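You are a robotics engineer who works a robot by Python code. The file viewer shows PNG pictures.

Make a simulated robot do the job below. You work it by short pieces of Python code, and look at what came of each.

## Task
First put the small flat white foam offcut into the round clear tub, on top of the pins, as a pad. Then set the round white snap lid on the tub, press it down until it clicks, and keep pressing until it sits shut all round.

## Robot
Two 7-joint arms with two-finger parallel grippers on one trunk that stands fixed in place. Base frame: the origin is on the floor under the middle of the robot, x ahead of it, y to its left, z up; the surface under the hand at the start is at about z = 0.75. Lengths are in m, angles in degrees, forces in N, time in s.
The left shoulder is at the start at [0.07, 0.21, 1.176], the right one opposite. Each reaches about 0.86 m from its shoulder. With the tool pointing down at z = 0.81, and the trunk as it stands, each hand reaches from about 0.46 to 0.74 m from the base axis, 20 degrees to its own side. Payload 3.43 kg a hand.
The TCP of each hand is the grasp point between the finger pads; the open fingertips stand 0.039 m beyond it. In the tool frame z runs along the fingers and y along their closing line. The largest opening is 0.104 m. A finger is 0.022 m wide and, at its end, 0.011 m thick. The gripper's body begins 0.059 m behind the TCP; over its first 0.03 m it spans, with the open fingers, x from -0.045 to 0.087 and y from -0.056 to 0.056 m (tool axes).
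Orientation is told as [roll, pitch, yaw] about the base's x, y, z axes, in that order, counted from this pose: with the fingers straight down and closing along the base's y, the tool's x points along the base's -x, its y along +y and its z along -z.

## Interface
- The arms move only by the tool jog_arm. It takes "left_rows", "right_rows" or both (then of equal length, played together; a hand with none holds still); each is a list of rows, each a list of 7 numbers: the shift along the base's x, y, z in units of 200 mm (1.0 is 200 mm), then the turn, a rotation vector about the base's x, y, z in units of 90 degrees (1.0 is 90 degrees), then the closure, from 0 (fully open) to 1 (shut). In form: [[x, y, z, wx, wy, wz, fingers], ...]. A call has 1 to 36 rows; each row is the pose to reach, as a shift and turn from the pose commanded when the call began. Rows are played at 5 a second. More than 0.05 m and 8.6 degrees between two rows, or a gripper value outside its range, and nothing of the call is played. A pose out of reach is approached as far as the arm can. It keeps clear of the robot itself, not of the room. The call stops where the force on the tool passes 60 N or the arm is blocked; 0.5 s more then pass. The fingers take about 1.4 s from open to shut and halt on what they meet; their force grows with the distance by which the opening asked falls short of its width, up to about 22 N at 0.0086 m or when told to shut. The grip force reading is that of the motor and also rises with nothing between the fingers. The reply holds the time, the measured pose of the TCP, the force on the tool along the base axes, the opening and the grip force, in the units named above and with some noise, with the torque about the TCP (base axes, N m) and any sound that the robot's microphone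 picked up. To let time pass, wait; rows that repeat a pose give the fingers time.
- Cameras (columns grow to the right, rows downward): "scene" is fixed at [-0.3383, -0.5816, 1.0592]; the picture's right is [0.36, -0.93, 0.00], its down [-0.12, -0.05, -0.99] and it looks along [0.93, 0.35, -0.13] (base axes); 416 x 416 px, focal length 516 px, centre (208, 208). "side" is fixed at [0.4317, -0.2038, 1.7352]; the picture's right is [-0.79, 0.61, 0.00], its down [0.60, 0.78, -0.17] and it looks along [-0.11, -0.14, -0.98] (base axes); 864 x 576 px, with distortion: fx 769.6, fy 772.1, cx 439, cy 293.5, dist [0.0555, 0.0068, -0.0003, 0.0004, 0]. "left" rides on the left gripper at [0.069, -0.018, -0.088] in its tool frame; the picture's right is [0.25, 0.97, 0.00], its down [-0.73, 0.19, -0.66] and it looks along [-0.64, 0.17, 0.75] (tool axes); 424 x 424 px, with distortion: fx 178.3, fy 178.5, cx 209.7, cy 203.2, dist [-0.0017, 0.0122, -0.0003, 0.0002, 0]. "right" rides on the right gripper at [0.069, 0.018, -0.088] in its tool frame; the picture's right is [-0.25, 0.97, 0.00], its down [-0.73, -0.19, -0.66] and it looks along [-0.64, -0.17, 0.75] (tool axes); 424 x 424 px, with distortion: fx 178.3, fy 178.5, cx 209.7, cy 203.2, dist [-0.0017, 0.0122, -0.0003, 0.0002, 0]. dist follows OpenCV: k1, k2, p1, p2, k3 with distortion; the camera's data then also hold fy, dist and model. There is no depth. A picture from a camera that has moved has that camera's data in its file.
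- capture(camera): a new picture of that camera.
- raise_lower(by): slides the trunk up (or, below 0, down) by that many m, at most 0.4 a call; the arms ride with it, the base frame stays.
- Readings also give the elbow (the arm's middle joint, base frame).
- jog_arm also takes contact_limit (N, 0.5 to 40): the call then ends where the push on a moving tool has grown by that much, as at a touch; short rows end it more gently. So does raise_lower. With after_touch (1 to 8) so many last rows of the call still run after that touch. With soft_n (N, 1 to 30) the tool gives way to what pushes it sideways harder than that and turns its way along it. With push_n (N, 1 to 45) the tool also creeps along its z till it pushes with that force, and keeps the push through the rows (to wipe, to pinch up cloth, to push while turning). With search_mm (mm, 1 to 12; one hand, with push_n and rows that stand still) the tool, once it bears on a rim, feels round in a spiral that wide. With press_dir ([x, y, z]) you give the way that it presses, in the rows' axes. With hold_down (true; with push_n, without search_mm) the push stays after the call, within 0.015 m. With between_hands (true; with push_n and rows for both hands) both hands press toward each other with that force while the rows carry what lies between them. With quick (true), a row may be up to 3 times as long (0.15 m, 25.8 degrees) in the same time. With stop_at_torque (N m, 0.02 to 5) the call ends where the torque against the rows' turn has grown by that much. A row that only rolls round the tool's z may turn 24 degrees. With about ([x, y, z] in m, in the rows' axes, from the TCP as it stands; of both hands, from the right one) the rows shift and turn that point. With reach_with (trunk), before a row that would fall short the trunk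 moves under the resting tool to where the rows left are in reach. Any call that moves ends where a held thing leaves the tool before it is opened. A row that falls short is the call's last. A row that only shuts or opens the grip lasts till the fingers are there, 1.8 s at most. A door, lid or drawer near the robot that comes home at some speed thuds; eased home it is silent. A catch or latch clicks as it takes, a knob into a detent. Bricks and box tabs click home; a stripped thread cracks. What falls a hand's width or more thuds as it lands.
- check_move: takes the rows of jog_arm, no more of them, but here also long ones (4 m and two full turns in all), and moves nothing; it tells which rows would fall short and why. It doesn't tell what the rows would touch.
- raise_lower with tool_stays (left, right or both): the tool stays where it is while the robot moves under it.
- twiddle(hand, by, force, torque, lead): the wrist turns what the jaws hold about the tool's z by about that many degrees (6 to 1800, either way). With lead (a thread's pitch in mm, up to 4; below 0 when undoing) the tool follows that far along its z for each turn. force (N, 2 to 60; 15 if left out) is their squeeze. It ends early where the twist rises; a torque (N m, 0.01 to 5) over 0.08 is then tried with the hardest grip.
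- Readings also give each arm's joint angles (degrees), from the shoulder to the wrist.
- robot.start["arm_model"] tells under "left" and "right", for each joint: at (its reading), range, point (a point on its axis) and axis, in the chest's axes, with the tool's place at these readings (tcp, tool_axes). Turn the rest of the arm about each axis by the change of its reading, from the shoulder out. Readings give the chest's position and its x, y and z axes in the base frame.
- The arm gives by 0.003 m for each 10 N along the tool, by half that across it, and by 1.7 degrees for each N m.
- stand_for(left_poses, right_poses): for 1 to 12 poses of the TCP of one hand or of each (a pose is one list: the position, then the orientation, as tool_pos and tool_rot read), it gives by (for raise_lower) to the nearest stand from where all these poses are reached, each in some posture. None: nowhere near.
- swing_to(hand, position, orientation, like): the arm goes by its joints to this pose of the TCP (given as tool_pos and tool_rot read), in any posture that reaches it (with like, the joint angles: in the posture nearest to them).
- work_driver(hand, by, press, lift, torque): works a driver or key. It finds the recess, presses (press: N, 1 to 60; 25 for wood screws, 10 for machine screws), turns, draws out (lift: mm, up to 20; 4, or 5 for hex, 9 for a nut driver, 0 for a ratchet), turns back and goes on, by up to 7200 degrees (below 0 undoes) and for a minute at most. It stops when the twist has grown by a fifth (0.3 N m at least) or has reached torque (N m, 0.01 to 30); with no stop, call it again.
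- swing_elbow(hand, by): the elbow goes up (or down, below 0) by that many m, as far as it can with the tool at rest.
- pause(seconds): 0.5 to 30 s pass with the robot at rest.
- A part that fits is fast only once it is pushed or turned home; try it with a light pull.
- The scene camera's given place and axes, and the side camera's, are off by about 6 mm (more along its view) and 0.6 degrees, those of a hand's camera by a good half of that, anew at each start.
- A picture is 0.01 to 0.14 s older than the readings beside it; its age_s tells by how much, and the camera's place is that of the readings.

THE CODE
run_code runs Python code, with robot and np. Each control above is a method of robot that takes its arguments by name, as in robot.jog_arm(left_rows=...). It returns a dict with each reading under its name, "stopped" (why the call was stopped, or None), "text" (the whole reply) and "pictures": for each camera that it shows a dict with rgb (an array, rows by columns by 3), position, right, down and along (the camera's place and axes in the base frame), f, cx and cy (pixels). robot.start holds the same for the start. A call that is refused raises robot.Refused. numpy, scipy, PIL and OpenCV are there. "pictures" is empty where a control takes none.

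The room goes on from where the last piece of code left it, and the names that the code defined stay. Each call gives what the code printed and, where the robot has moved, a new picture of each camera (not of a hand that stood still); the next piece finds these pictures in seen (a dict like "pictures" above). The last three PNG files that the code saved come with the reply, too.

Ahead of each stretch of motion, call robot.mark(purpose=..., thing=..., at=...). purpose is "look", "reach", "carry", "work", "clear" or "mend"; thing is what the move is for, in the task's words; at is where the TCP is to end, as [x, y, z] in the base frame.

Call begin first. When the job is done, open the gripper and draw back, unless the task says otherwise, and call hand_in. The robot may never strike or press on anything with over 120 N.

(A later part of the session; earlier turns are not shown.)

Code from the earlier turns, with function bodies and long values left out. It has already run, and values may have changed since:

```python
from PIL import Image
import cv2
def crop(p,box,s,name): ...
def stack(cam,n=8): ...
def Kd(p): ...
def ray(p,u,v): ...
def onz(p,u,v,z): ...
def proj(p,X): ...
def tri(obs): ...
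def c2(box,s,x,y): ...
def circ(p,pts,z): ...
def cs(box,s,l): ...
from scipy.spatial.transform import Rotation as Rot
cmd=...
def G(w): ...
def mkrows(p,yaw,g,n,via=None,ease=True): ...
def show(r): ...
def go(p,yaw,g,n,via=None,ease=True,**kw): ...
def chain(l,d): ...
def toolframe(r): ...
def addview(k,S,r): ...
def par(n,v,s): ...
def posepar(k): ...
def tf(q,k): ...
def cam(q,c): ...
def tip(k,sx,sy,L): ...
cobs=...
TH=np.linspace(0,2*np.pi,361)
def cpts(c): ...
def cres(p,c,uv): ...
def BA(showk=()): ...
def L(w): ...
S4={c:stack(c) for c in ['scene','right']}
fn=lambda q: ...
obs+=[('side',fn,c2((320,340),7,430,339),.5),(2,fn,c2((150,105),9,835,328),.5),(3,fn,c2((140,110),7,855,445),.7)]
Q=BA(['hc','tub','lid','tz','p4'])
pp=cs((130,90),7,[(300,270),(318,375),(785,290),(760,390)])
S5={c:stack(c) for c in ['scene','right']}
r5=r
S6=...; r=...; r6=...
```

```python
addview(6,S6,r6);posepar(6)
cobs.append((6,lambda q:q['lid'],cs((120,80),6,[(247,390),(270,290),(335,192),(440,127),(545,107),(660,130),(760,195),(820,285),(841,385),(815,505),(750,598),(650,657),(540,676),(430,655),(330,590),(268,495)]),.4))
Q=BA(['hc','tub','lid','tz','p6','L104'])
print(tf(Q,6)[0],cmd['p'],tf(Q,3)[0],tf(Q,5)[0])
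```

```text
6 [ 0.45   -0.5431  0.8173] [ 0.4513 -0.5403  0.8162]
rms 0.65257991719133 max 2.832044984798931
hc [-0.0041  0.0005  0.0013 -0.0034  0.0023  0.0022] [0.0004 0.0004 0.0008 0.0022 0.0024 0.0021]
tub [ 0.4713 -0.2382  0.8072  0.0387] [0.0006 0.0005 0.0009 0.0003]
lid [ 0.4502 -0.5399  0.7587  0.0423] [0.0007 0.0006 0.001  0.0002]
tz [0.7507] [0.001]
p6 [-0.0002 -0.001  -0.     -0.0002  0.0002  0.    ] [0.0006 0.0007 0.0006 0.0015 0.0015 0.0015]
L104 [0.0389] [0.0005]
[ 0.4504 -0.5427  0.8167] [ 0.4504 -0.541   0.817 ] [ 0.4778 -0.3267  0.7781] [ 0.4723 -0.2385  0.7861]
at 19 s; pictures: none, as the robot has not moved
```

```python
t,R=tf(Q,3);c=cam(Q,3)
for Lq in[0.023,0.025,0.027,0.029]: print(Lq,proj(c,t+R@[0.0107,0.0131+0.0012,Lq]))
cmd['p']=tf(Q,6)[0].copy()
robot.mark(purpose='reach',thing='white snap lid',at=[0.4502,-0.5399,0.7872])
r=go([0.4502,-0.5399,0.7892],55,G(0.096),4)
r=go([0.4502,-0.5399,0.7872],55,G(0.075),3,ease=False)
S7={c:stack(c) for c in ['scene','right']}; r7=r
crop(S7['right'],(120,100,300,240),6,'a.png')
crop(S7['scene'],(320,290,416,370),10,'b.png')
```

```text
0.023 [[224.1766 155.5665]]
0.025 [[223.9867 154.2104]]
0.027 [[223.8016 152.8881]]
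0.029 [[223.6211 151.5984]]
{'stopped': None, 'time': 20.5, 'right_tool_pos': [0.4491, -0.5389, 0.7895], 'right_tool_rot': [0.0, 0.1, 54.8], 'right_force': [0.0, 0.5, 0.4], 'right_torque': [-0.01, -0.02, 0.0], 'right_width': 0.0979, 'right_finger_force': 0.1, 'right_joint angles': [-47.7, 120.8, 20.5, 85.7, -59.7, 22.2, 55.1], 'right_elbow': [0.2308, -0.5074, 1.1539], "right joints allow a turn about the tool's z of": [120.0, -250.0]}
{'stopped': None, 'time': 21.9, 'right_tool_pos': [0.4521, -0.5386, 0.7899], 'right_tool_rot': [0.1, 0.0, 54.8], 'right_force': [-0.4, -0.4, 3.1], 'right_torque': [-0.05, -0.02, -0.04], 'right_width': 0.085, 'right_finger_force': 20.7, 'right_joint angles': [-48.1, 121.0, 20.6, 85.3, -59.5, 22.5, 55.1], 'right_elbow': [0.2322, -0.5086, 1.1538], "right joints allow a turn about the tool's z of": [120.0, -250.0]}
at 22 s; pictures: scene, right, side, a.png, b.png
```

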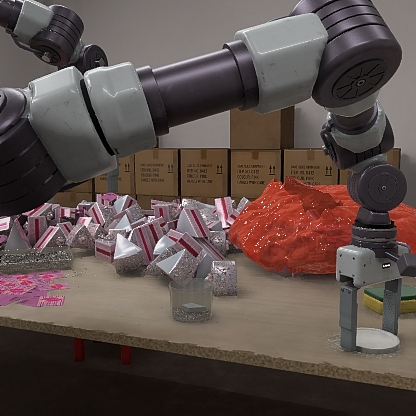

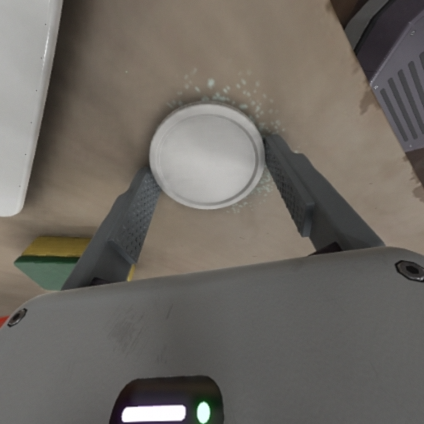

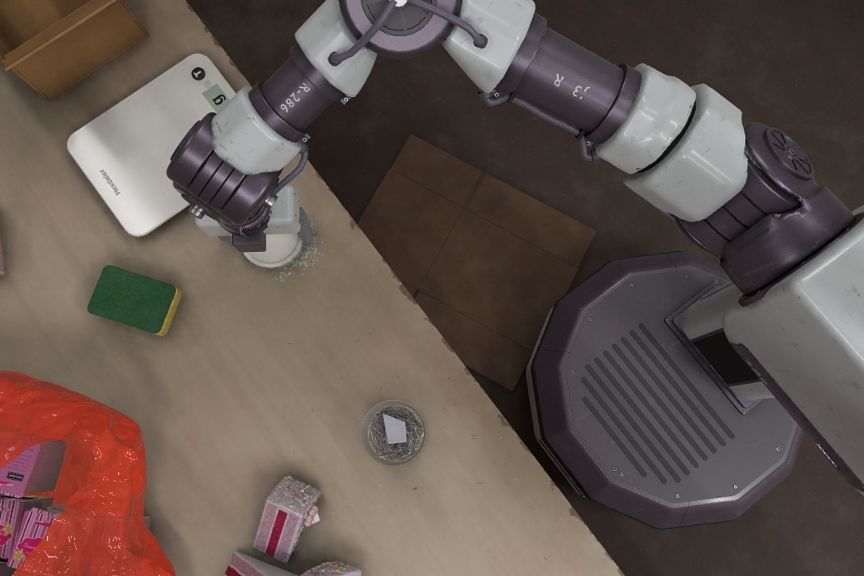

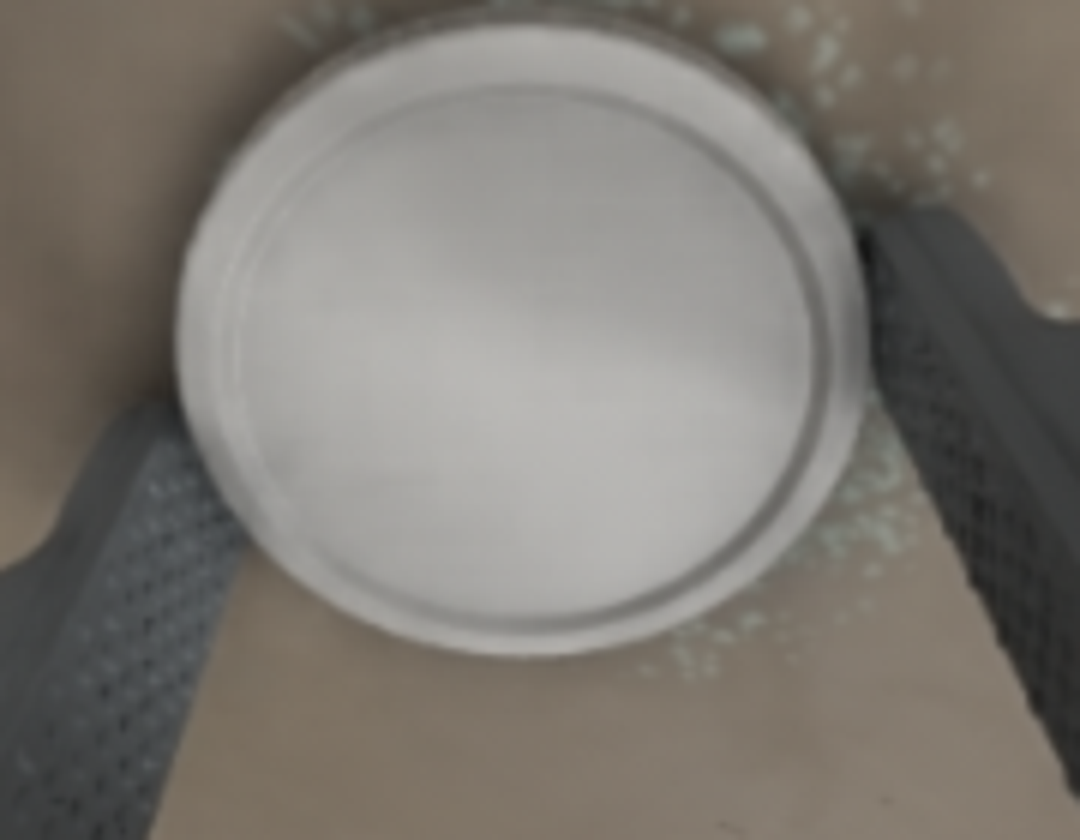

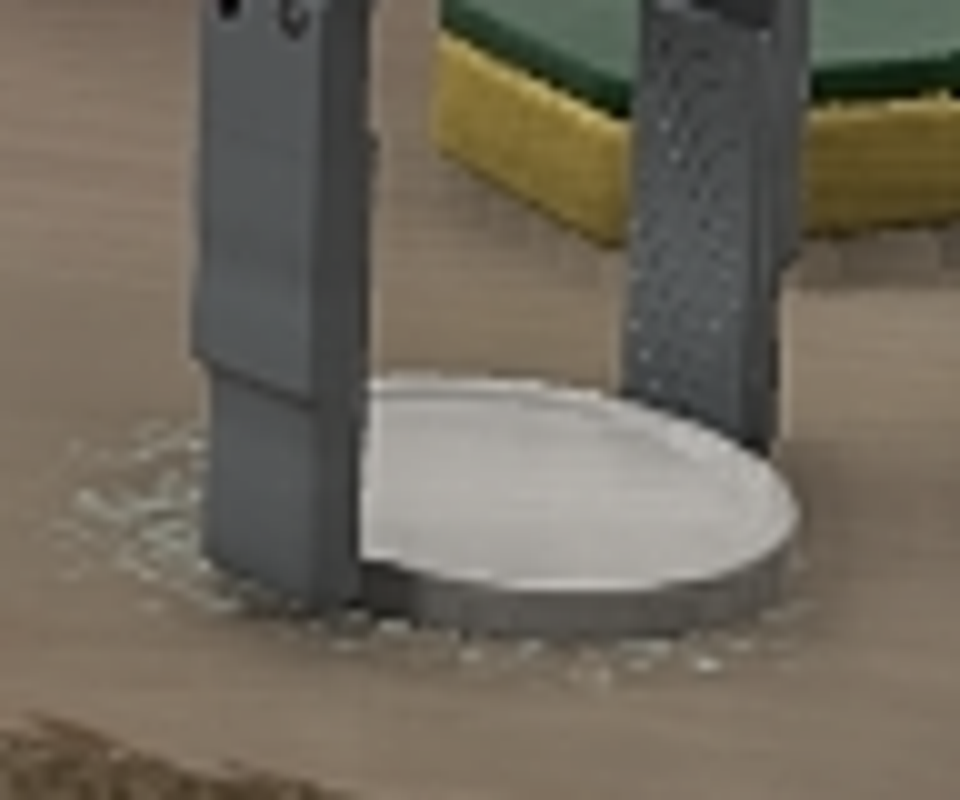

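```python
robot.mark(purpose='carry',thing='white snap lid',at=[0.4713,-0.2382,0.843])
r=go([0.4713,-0.2382,0.854],55,cmd['g'],16,via=[[0.4502,-0.5399,0.87],[0.455,-0.47,0.89],[0.4713,-0.2382,0.895]])
S8={c:stack(c) for c in ['scene','right','left']}; r8=r
crop(S8['right'],(120,80,300,230),6,'a.png')
crop(S8['scene'],(145,250,245,330),10,'b.png')
crop(S8['left'],(0,0,120,90),8,'c.png')
```

```text
{'stopped': None, 'time': 25.5, 'right_tool_pos': [0.4703, -0.2377, 0.8548], 'right_tool_rot': [0.2, -0.1, 54.9], 'right_force': [0.0, -0.7, -0.2], 'right_torque': [0.0, 0.0, 0.02], 'right_width': 0.085, 'right_finger_force': 20.7, 'right_joint angles': [-50.8, 145.5, 45.9, 114.4, -59.5, 20.9, 108.4], 'right_elbow': [0.3211, -0.3893, 1.2213], "right joints allow a turn about the tool's z of": [60.0, -280.0]}
at 26 s; pictures: scene, right, side, a.png, b.png, c.png
```

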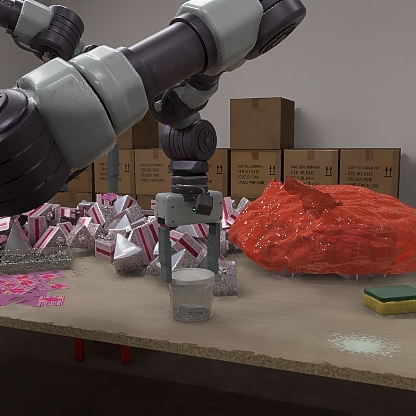

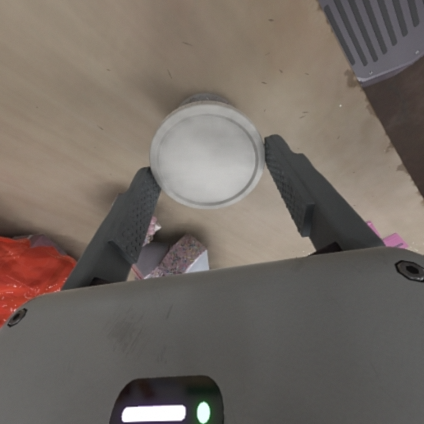

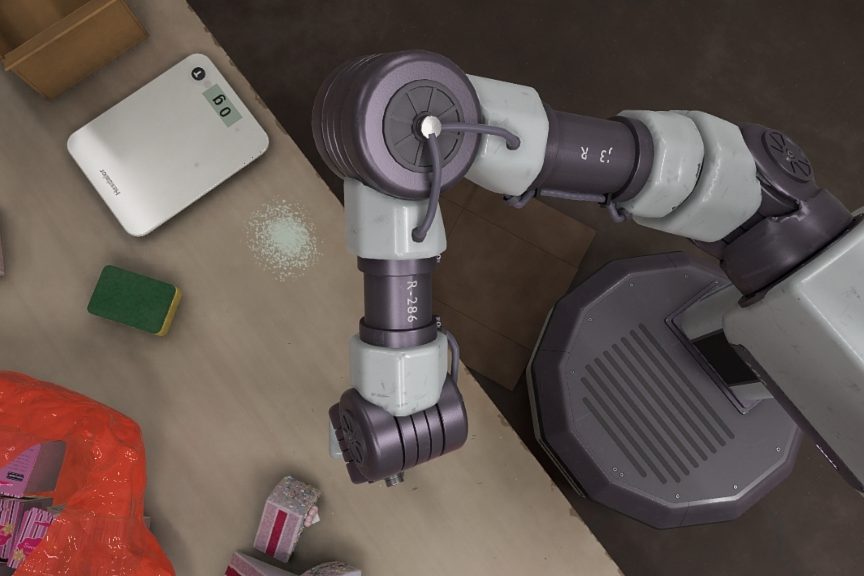

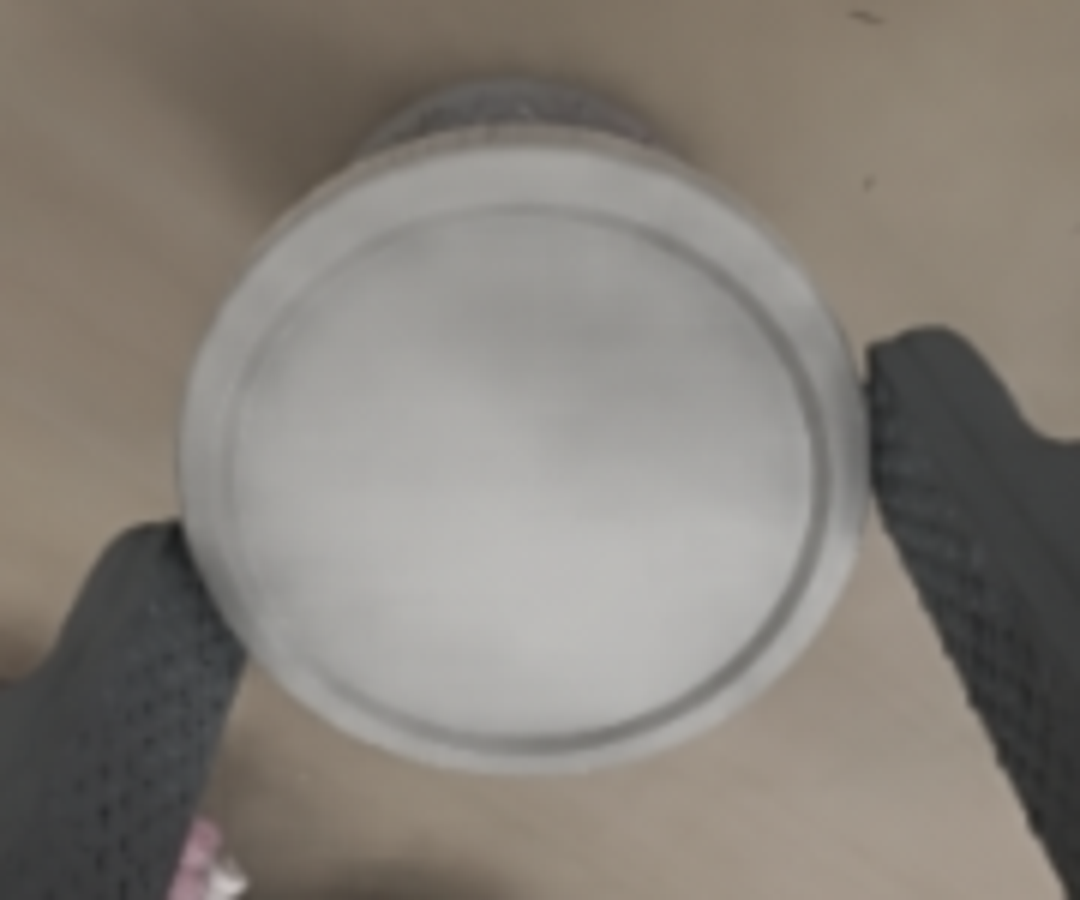

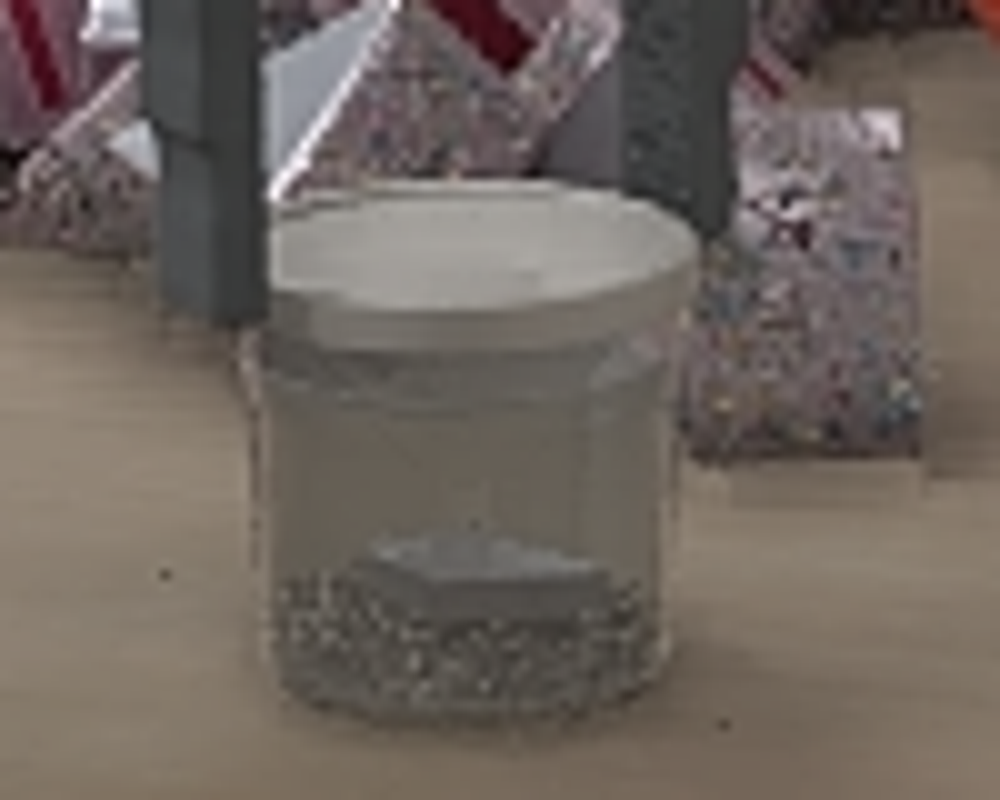

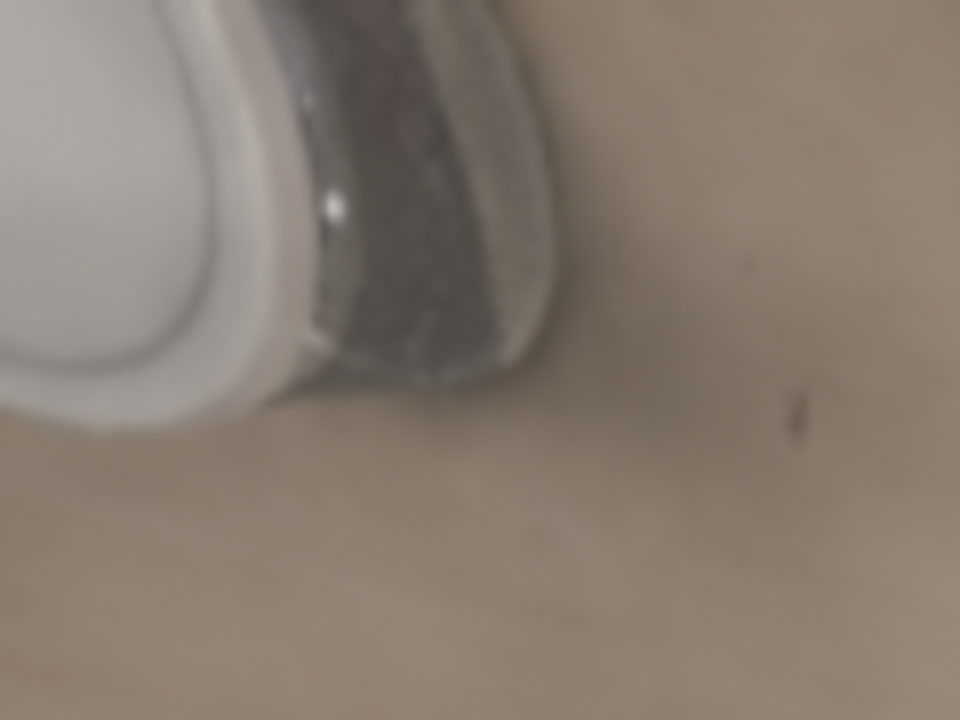

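```python
addview(7,S7,r7);posepar(7);addview(8,S8,r8);posepar(8)
par('lid8',[0.4713,-0.238,0.824],1)
fl=lambda q:np.r_[q['lid8'],q['lid'][3]]
cobs.append((8,fl,cs((120,80),6,[(177,460),(198,360),(260,262),(400,171),(525,146),(660,175),(800,280),(850,372),(866,460),(840,580),(760,685),(640,757),(520,776),(400,754),(300,700),(215,595)]),.4))
cobs.append(('scene',fl,cs((145,250),10,[(700,243),(490,180),(600,191),(370,185),(290,203),(450,312),(560,303),(650,281),(290,294)]),.4))
par('s3',[0.42,-0.225],1);fn=lambda q:np.r_[q['s3'],q['tz']]
obs+=[(8,fn,c2((120,80),6,869,183),.25),(4,fn,c2((130,90),7,960,169),.25),(5,fn,c2((100,100),5,959,189),.25),('side',fn,c2((320,340),7,871,608),.4)]
par('base',0.035,1);fb=lambda q:np.r_[q['tub'][:2],q['tz'],q['base']]
cobs+=[(8,fb,cs((120,80),6,[(515,75),(410,108),(620,107),(370,143)]),.5),(4,fb,cs((130,90),7,[(535,45),(420,80),(660,78),(720,128),(360,132)]),.5),(5,fb,cs((100,100),5,[(545,69),(440,97),(660,101),(730,166),(360,160)]),.5)]
Q=BA(['tub','lid','lid8','base','tz','p8'])
print(Q['lid8'][:2]-Q['tub'][:2],tf(Q,8)[0])
```

```text
7 [ 0.4521 -0.5386  0.7899] [ 0.4507 -0.5383  0.7887]
8 [ 0.4703 -0.2377  0.8548] [ 0.4711 -0.2355  0.8548]
rms 0.6848362006739234 max 2.93284834461366
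tub [ 0.4711 -0.2383  0.8072  0.0388] [0.0005 0.0005 0.0009 0.0002]
lid [ 0.4499 -0.5398  0.7587  0.0422] [0.0007 0.0006 0.001  0.0002]
lid8 [ 0.4715 -0.2367  0.824 ] [0.0005 0.0005 0.0008]
base [0.035] [0.0003]
tz [0.7499] [0.0009]
p8 [ 0.0005 -0.0001  0.001  -0.      0.0002  0.0004] [0.0004 0.0004 0.0006 0.0015 0.0015 0.0015]
[0.0003 0.0015] [ 0.4712 -0.2367  0.8558]
at 26 s; pictures: none, as the robot has not moved
```

```python
cmd['p']=tf(Q,8)[0].copy()
robot.mark(purpose='carry',thing='white snap lid',at=[0.471,-0.2379,0.843])
p0=cmd['p'].copy()
rows=[[-0.0002/0.2,-0.0012/0.2,-d/0.2,0,0,0,cmd['g']] for d in [0.003,0.006,0.008,0.0095,0.011,0.0125,0.014,0.0155,0.017]]
r=robot.jog_arm(right_rows=rows,contact_limit=5);show(r)
S9={c:stack(c) for c in ['scene','right','left']}; r9=r
crop(S9['right'],(120,80,300,230),6,'a.png')
crop(S9['scene'],(145,250,245,330),10,'b.png')
crop(S9['left'],(0,0,120,90),8,'c.png')
addview(9,S9,r9);posepar(9)
```

```text
{'stopped': "stopped in row 7 (right hand): the force on the tool changed by as much as was asked; the commanded pose now lies on the row's line, as far along as the tool got", 'time': 27.8, 'right_tool_pos': [0.4716, -0.2378, 0.8456], 'right_tool_rot': [0.2, -0.1, 54.9], 'right_force': [0.2, 0.1, 0.4], 'right_torque': [-0.03, 0.0, -0.03], 'right_width': 0.085, 'right_finger_force': 20.9, 'right_joint angles': [-51.9, 145.4, 45.3, 114.3, -58.7, 19.6, 108.2], 'right_elbow': [0.3223, -0.3925, 1.2162], "right joints allow a turn about the tool's z of": [60.0, -280.0]}
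  > stopped in row 7 (right hand): the force on the tool changed by as much as was asked; the commanded pose now lies on the row's line, as far along as the tool got
9 [ 0.4716 -0.2378  0.8456] [ 0.4706 -0.2387  0.845 ]
at 28 s; pictures: scene, right, side, a.png, b.png, c.png
```

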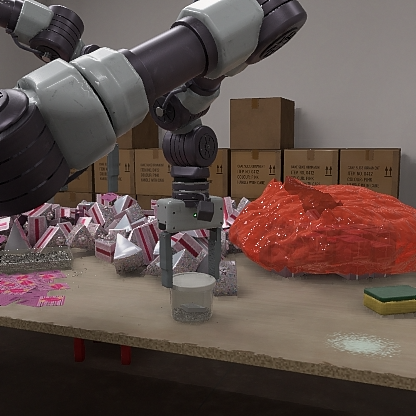

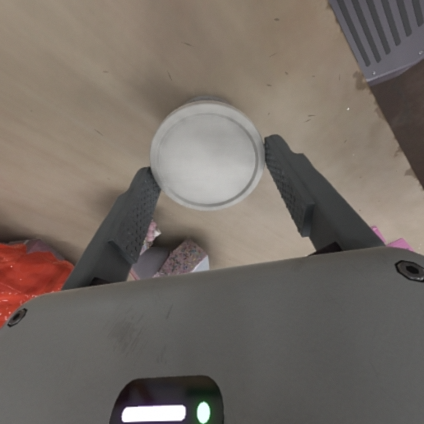

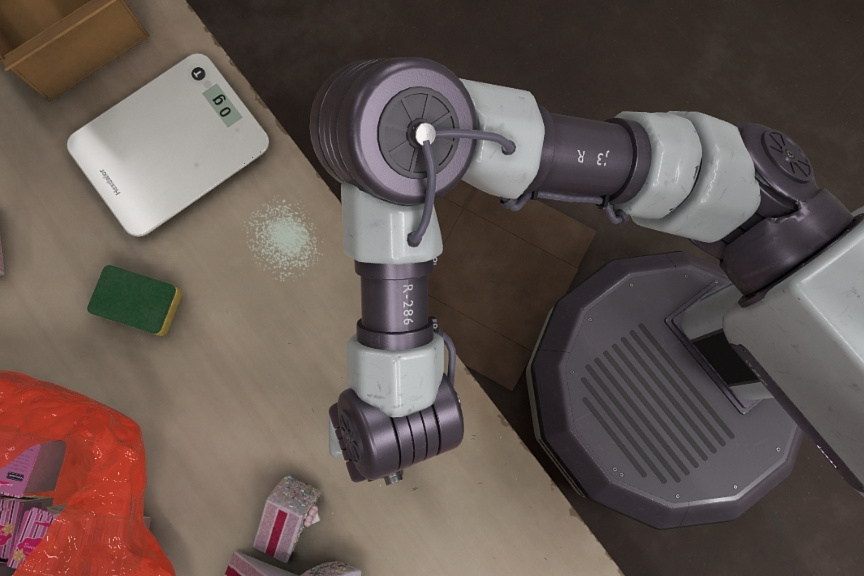

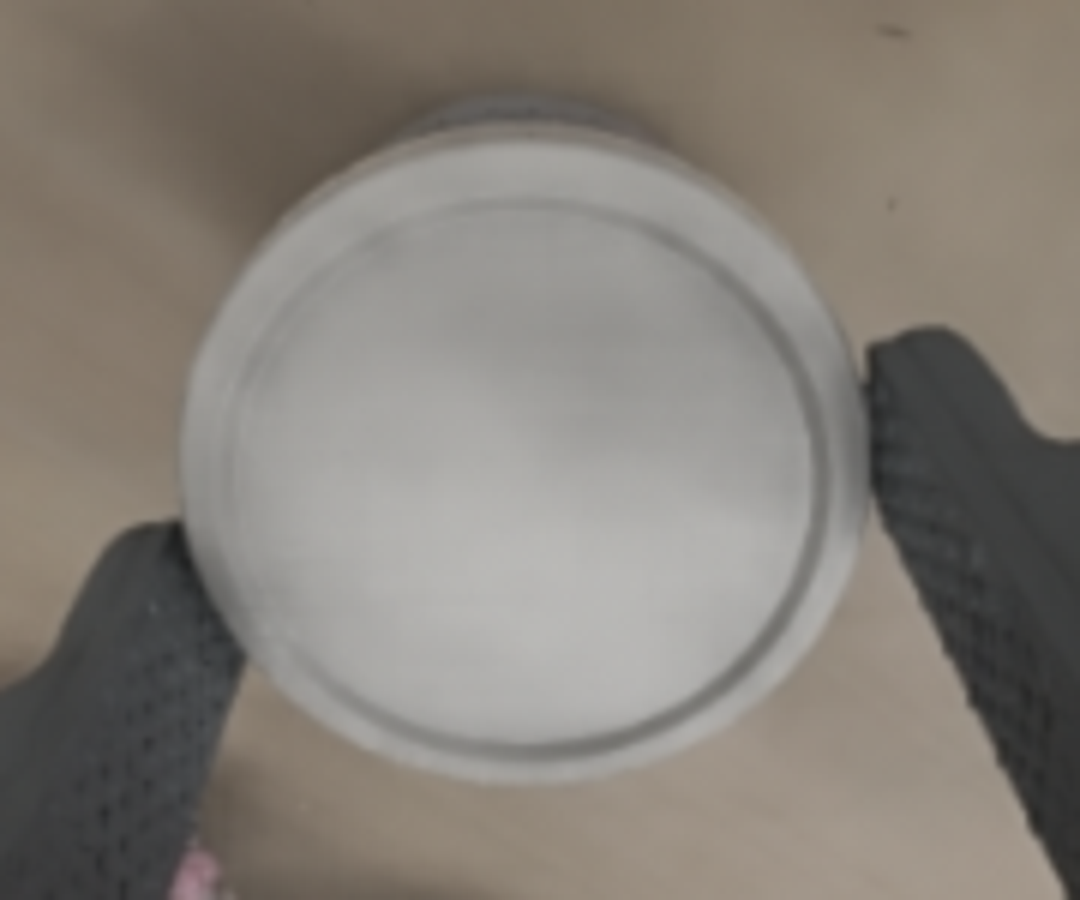

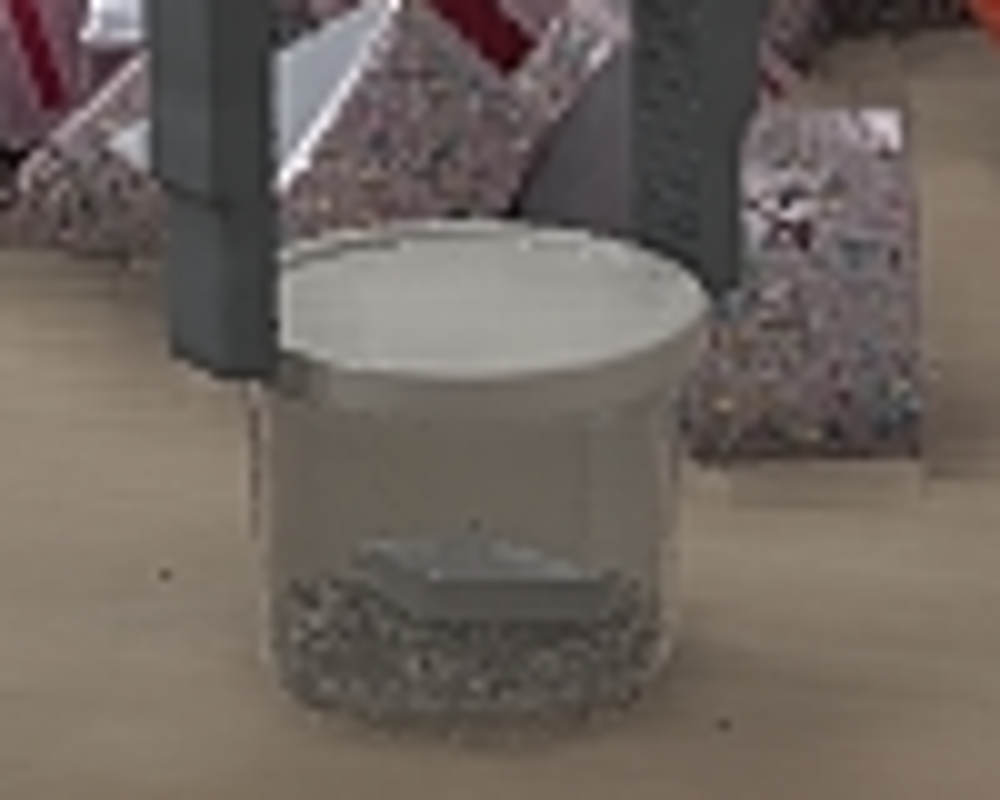

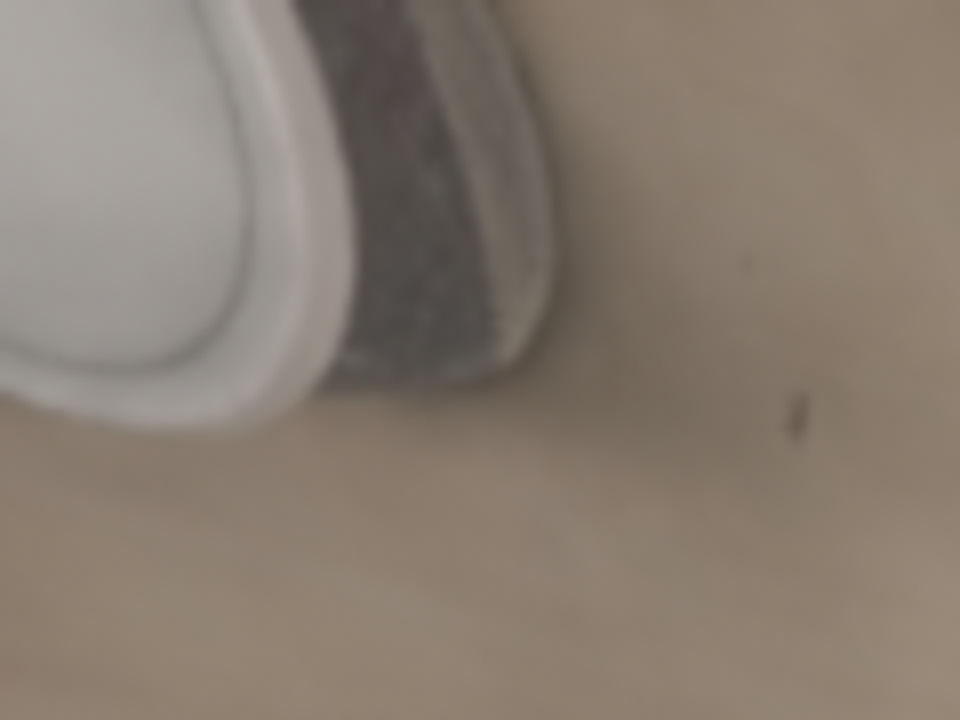

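```python
def tcirc(c,tilt,r):
    R=Rot.from_rotvec([tilt[0],tilt[1],0]).as_matrix()
    return c+(np.stack([r*np.cos(TH),r*np.sin(TH),0*TH],1))@R.T
par('lid9',[0.4713,-0.238,0.815,0,0],1)
fl9=lambda q:tcirc(q['lid9'][:3],q['lid9'][3:],q['lid'][3])
cobs.append((9,fl9,cs((120,80),6,[(179,460),(200,355),(262,255),(400,165),(525,141),(660,169),(800,277),(850,372),(866,460),(840,580),(760,692),(640,765),(520,786),(400,764),(300,706),(215,597)]),.4))
cobs.append(('scene',fl9,cs((145,250),10,[(710,298),(480,219),(600,233),(370,226),(290,248),(450,379),(560,369),(650,346),(290,353)]),.4))
obs+=[(9,lambda q:np.r_[q['s3'],q['tz']],c2((120,80),6,892,205),.25)]
cobs+=[(9,fb,cs((120,80),6,[(530,92),(440,111),(620,112)]),.5)]
Q=BA(['tub','lid8','lid9','p9'])
print(Q['lid8'][:2]-Q['tub'][:2],Q['lid9'][:2]-Q['tub'][:2],np.degrees(Q['lid9'][3:]),tf(Q,9)[0])
def over(p,box,s,curves,name,gain=1):
    im=Image.fromarray(p['rgb']).crop(box);im=np.array(im.resize((im.width*s,im.height*s),Image.BICUBIC)).astype(float)
    im=np.clip((im-im.mean())*gain+128,0,255).astype(np.uint8).copy()
    for U in curves:
        for u in U[::6]: cv2.circle(im,(int((u[0]-box[0])*s),int((u[1]-box[1])*s)),1,(255,0,0),-1)
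    Image.fromarray(im).save(name)
over(S6['scene'],(160,270,225,330),16,[proj(cam(Q,'scene'),cpts(Q['tub'])),proj(cam(Q,'scene'),cpts(fb(Q)))],'a.png',2.5)
over(S4['right'],(145,90,270,210),8,[proj(cam(Q,4),cpts(Q['tub'])),proj(cam(Q,4),cpts(fb(Q)))],'b.png',2.5)
over(S5['right'],(120,105,295,270),6,[proj(cam(Q,5),cpts(Q['tub'])),proj(cam(Q,5),cpts(fb(Q)))],'c.png',2.5)
```

```text
rms 0.6868447281441118 max 2.8624520112079526
tub [ 0.471  -0.2383  0.8072  0.0388] [0.0005 0.0004 0.0008 0.0002]
lid8 [ 0.4713 -0.2368  0.8239] [0.0005 0.0005 0.0008]
lid9 [ 0.4716 -0.2385  0.8146  0.0289 -0.0524] [0.0005 0.0005 0.0008 0.0082 0.0073]
p9 [ 0.0005 -0.      0.001  -0.0002 -0.      0.0007] [0.0004 0.0004 0.0006 0.0015 0.0015 0.0015]
[0.0002 0.0015] [ 0.0006 -0.0002] [ 1.6533 -3.0019] [ 0.4716 -0.2383  0.8463]
at 28 s; pictures: a.png, b.png, c.png
```

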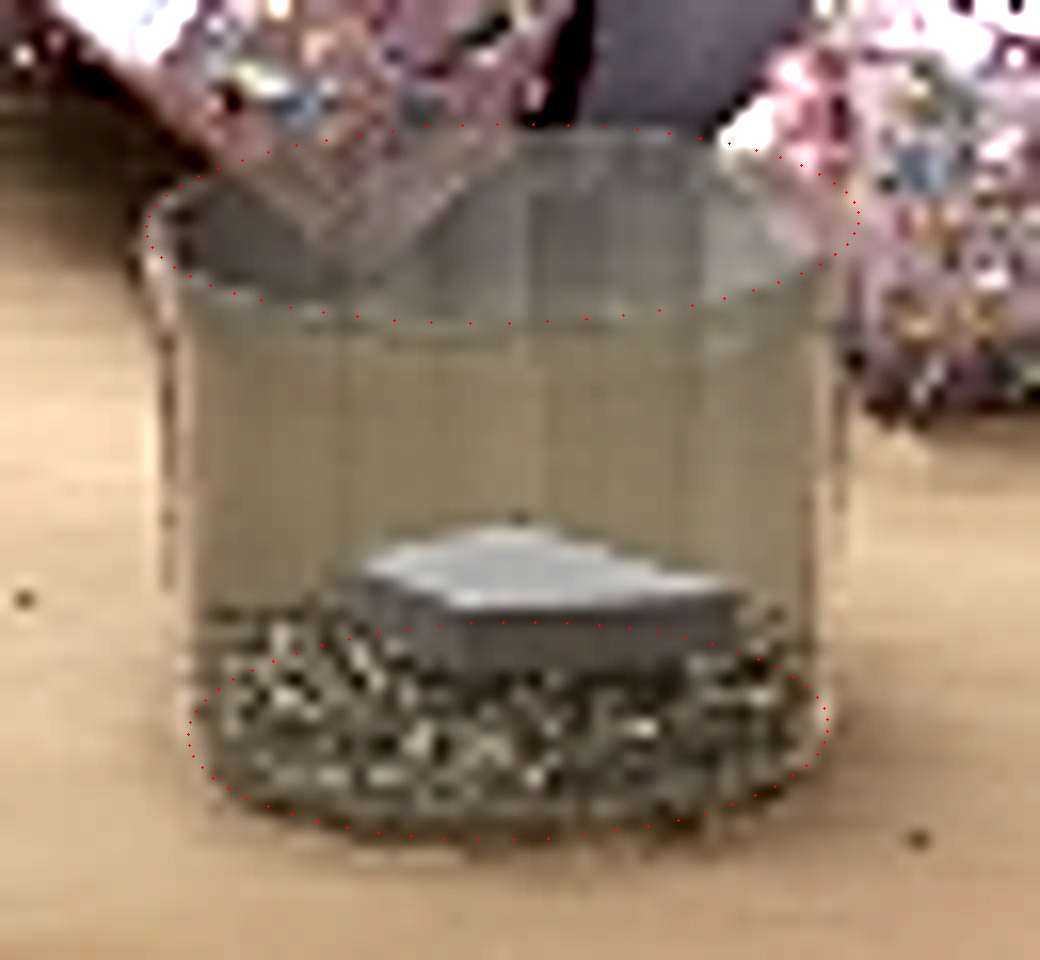

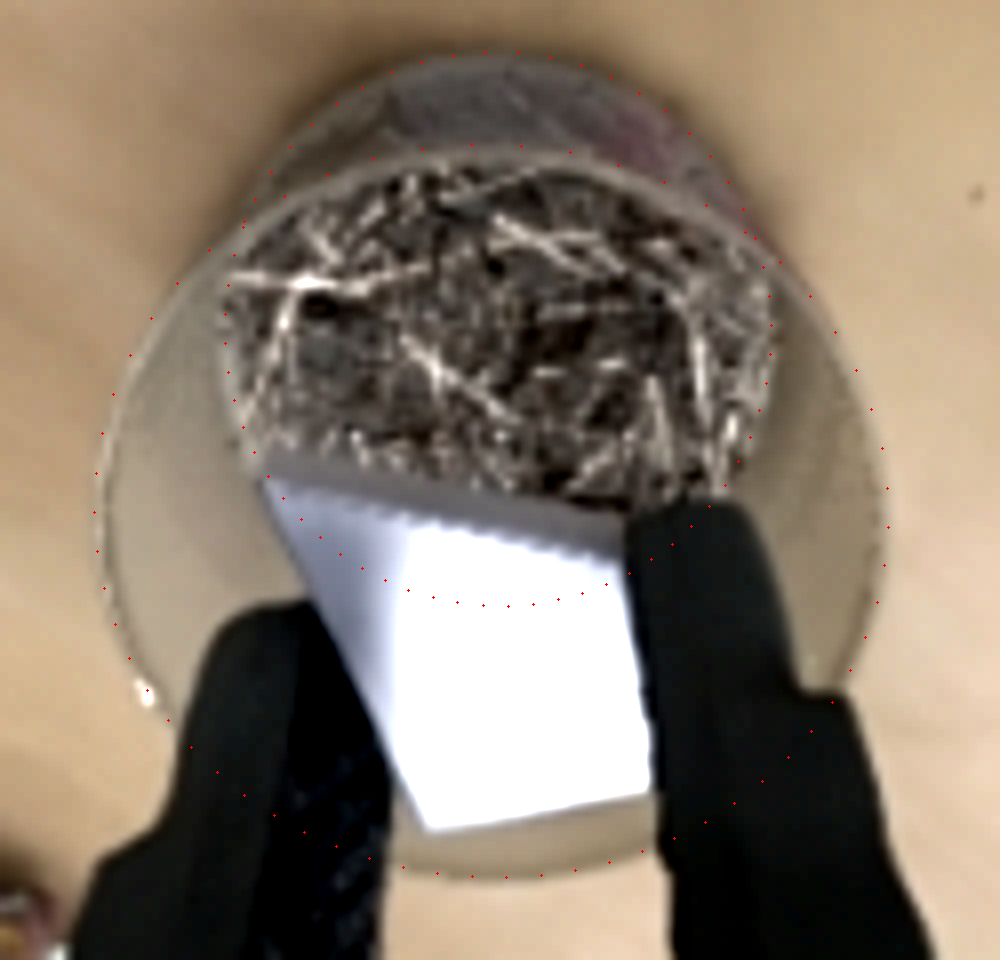

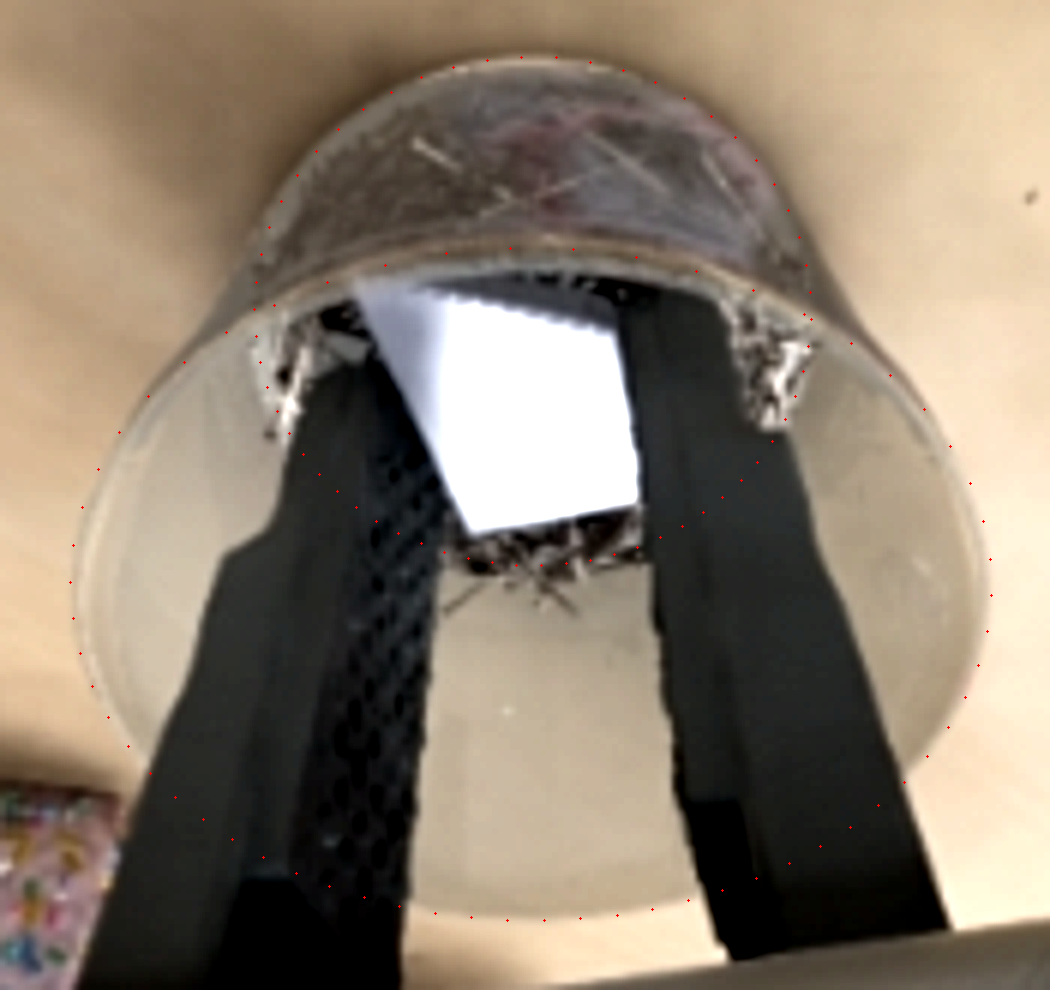

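```python
robot.mark(purpose='work',thing='white snap lid',at=[0.4712,-0.238,0.840])
rows=[[0,0,0,0,0,0,cmd['g']]]*8
r=robot.jog_arm(right_rows=rows,push_n=22);show(r)
S10={c:stack(c) for c in ['scene','right','left']}; r10=r
crop(S10['right'],(120,80,300,230),6,'a.png')
crop(S10['scene'],(145,250,245,330),10,'b.png')
crop(S10['left'],(0,0,120,90),8,'c.png')
addview(10,S10,r10);posepar(10)
```

```text
{'stopped': None, 'time': 29.8, 'right_tool_pos': [0.4721, -0.2361, 0.8392], 'right_tool_rot': [0.1, -0.2, 54.9], 'right_force': [-2.2, -0.7, 22.3], 'right_mean force': [-0.76, -0.33, 16.92], 'right_torque': [-0.02, 0.14, -0.01], 'right_width': 0.085, 'right_finger_force': 21.5, 'right_joint angles': [-52.8, 145.5, 45.0, 113.8, -58.1, 18.9, 107.9], 'right_elbow': [0.3287, -0.3943, 1.2134], "right joints allow a turn about the tool's z of": [60.0, -280.0]}
  > heard: snap
10 [ 0.4721 -0.2361  0.8392] [ 0.4716 -0.2381  0.8397]
at 30 s; pictures: scene, right, side, a.png, b.png, c.png
```

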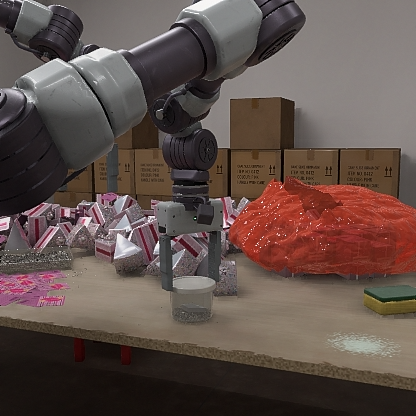

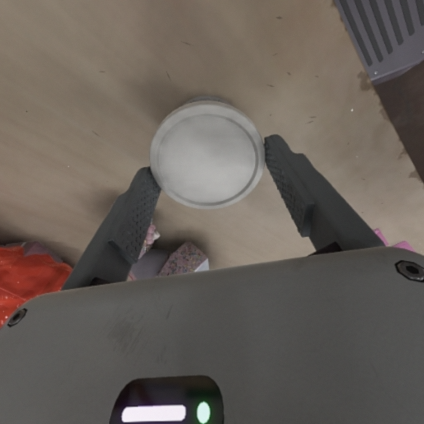

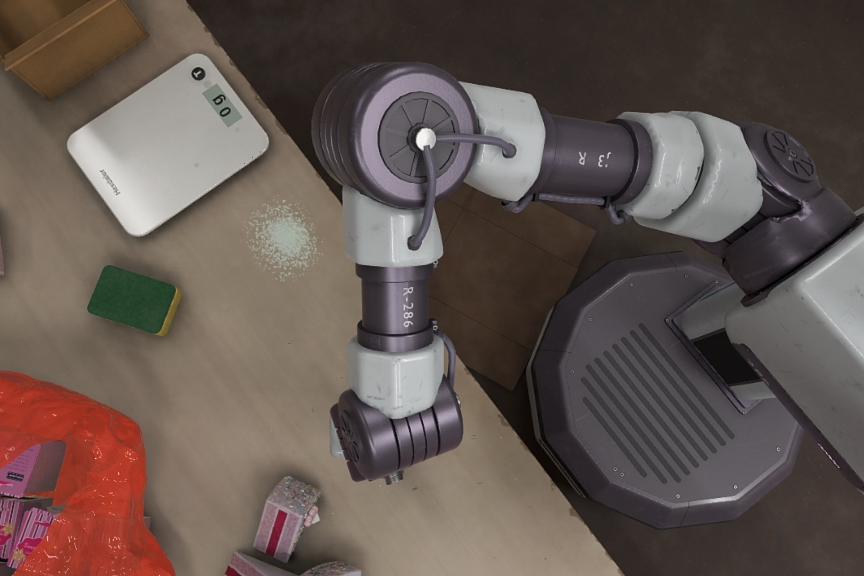

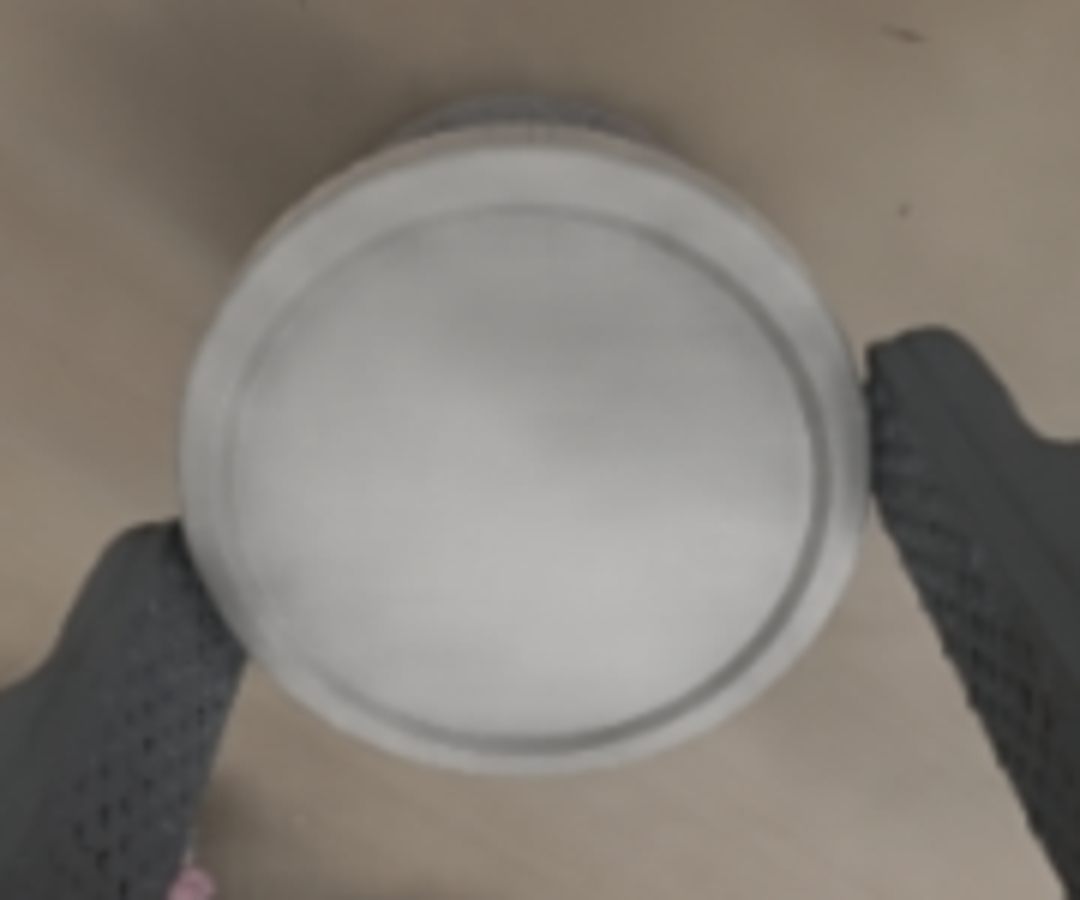

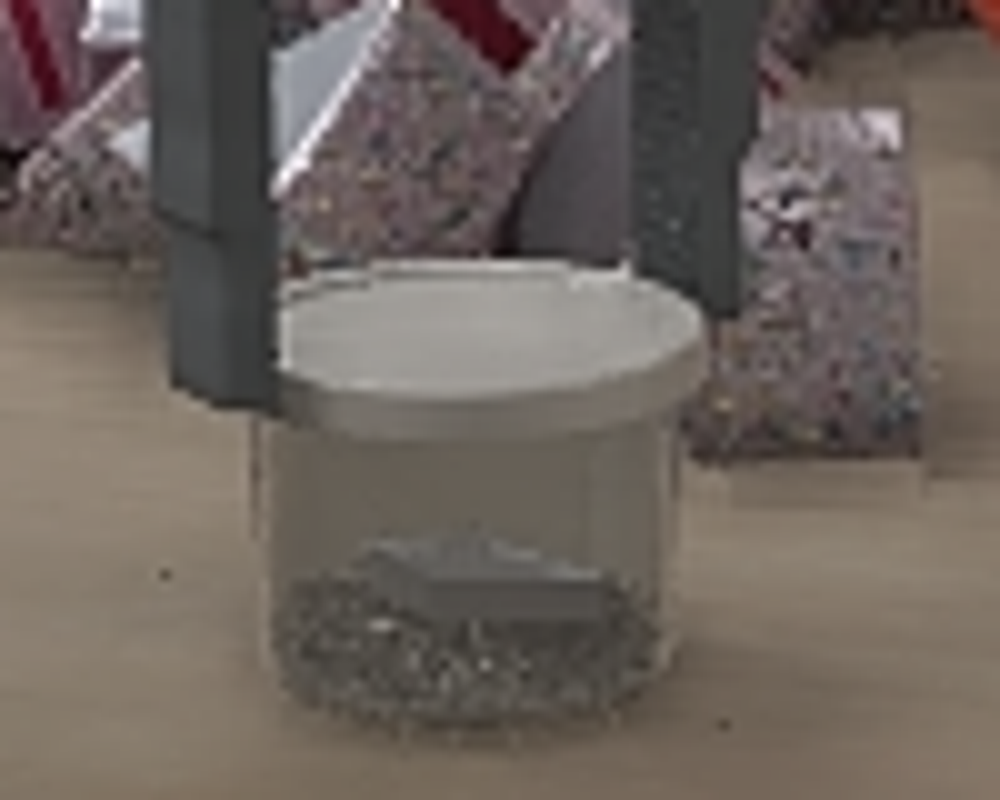

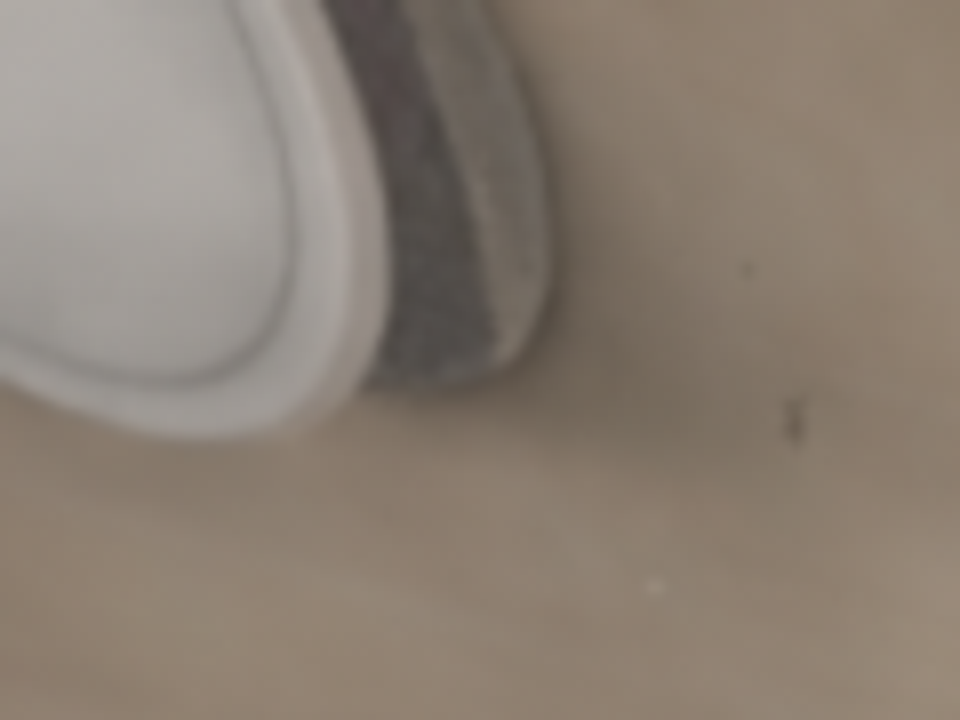

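```python
robot.mark(purpose='work',thing='white snap lid',at=[0.4715,-0.2378,0.839])
rows=[[0,0,0,0,0,0,cmd['g']]]*9
r=robot.jog_arm(right_rows=rows,push_n=32);show(r)
S11={c:stack(c) for c in ['scene','right','left']}; r11=r
crop(S11['right'],(120,80,300,230),6,'a.png')
crop(S11['scene'],(145,250,245,330),10,'b.png')
crop(S11['left'],(0,0,120,90),8,'c.png')
addview(11,S11,r11);posepar(11)
```

```text
{'stopped': None, 'time': 32.1, 'right_tool_pos': [0.4723, -0.239, 0.8394], 'right_tool_rot': [-0.1, -0.3, 54.8], 'right_force': [-2.9, -2.1, 32.4], 'right_mean force': [-2.57, -1.57, 30.13], 'right_torque': [-0.04, 0.15, 0.03], 'right_width': 0.0848, 'right_finger_force': 20.7, 'right_joint angles': [-53.0, 145.6, 44.9, 113.8, -58.0, 18.6, 107.9], 'right_elbow': [0.3266, -0.3938, 1.2122], "right joints allow a turn about the tool's z of": [60.0, -280.0]}
11 [ 0.4723 -0.239   0.8394] [ 0.4727 -0.2369  0.8385]
at 32 s; pictures: scene, side, a.png, b.png, c.png
```

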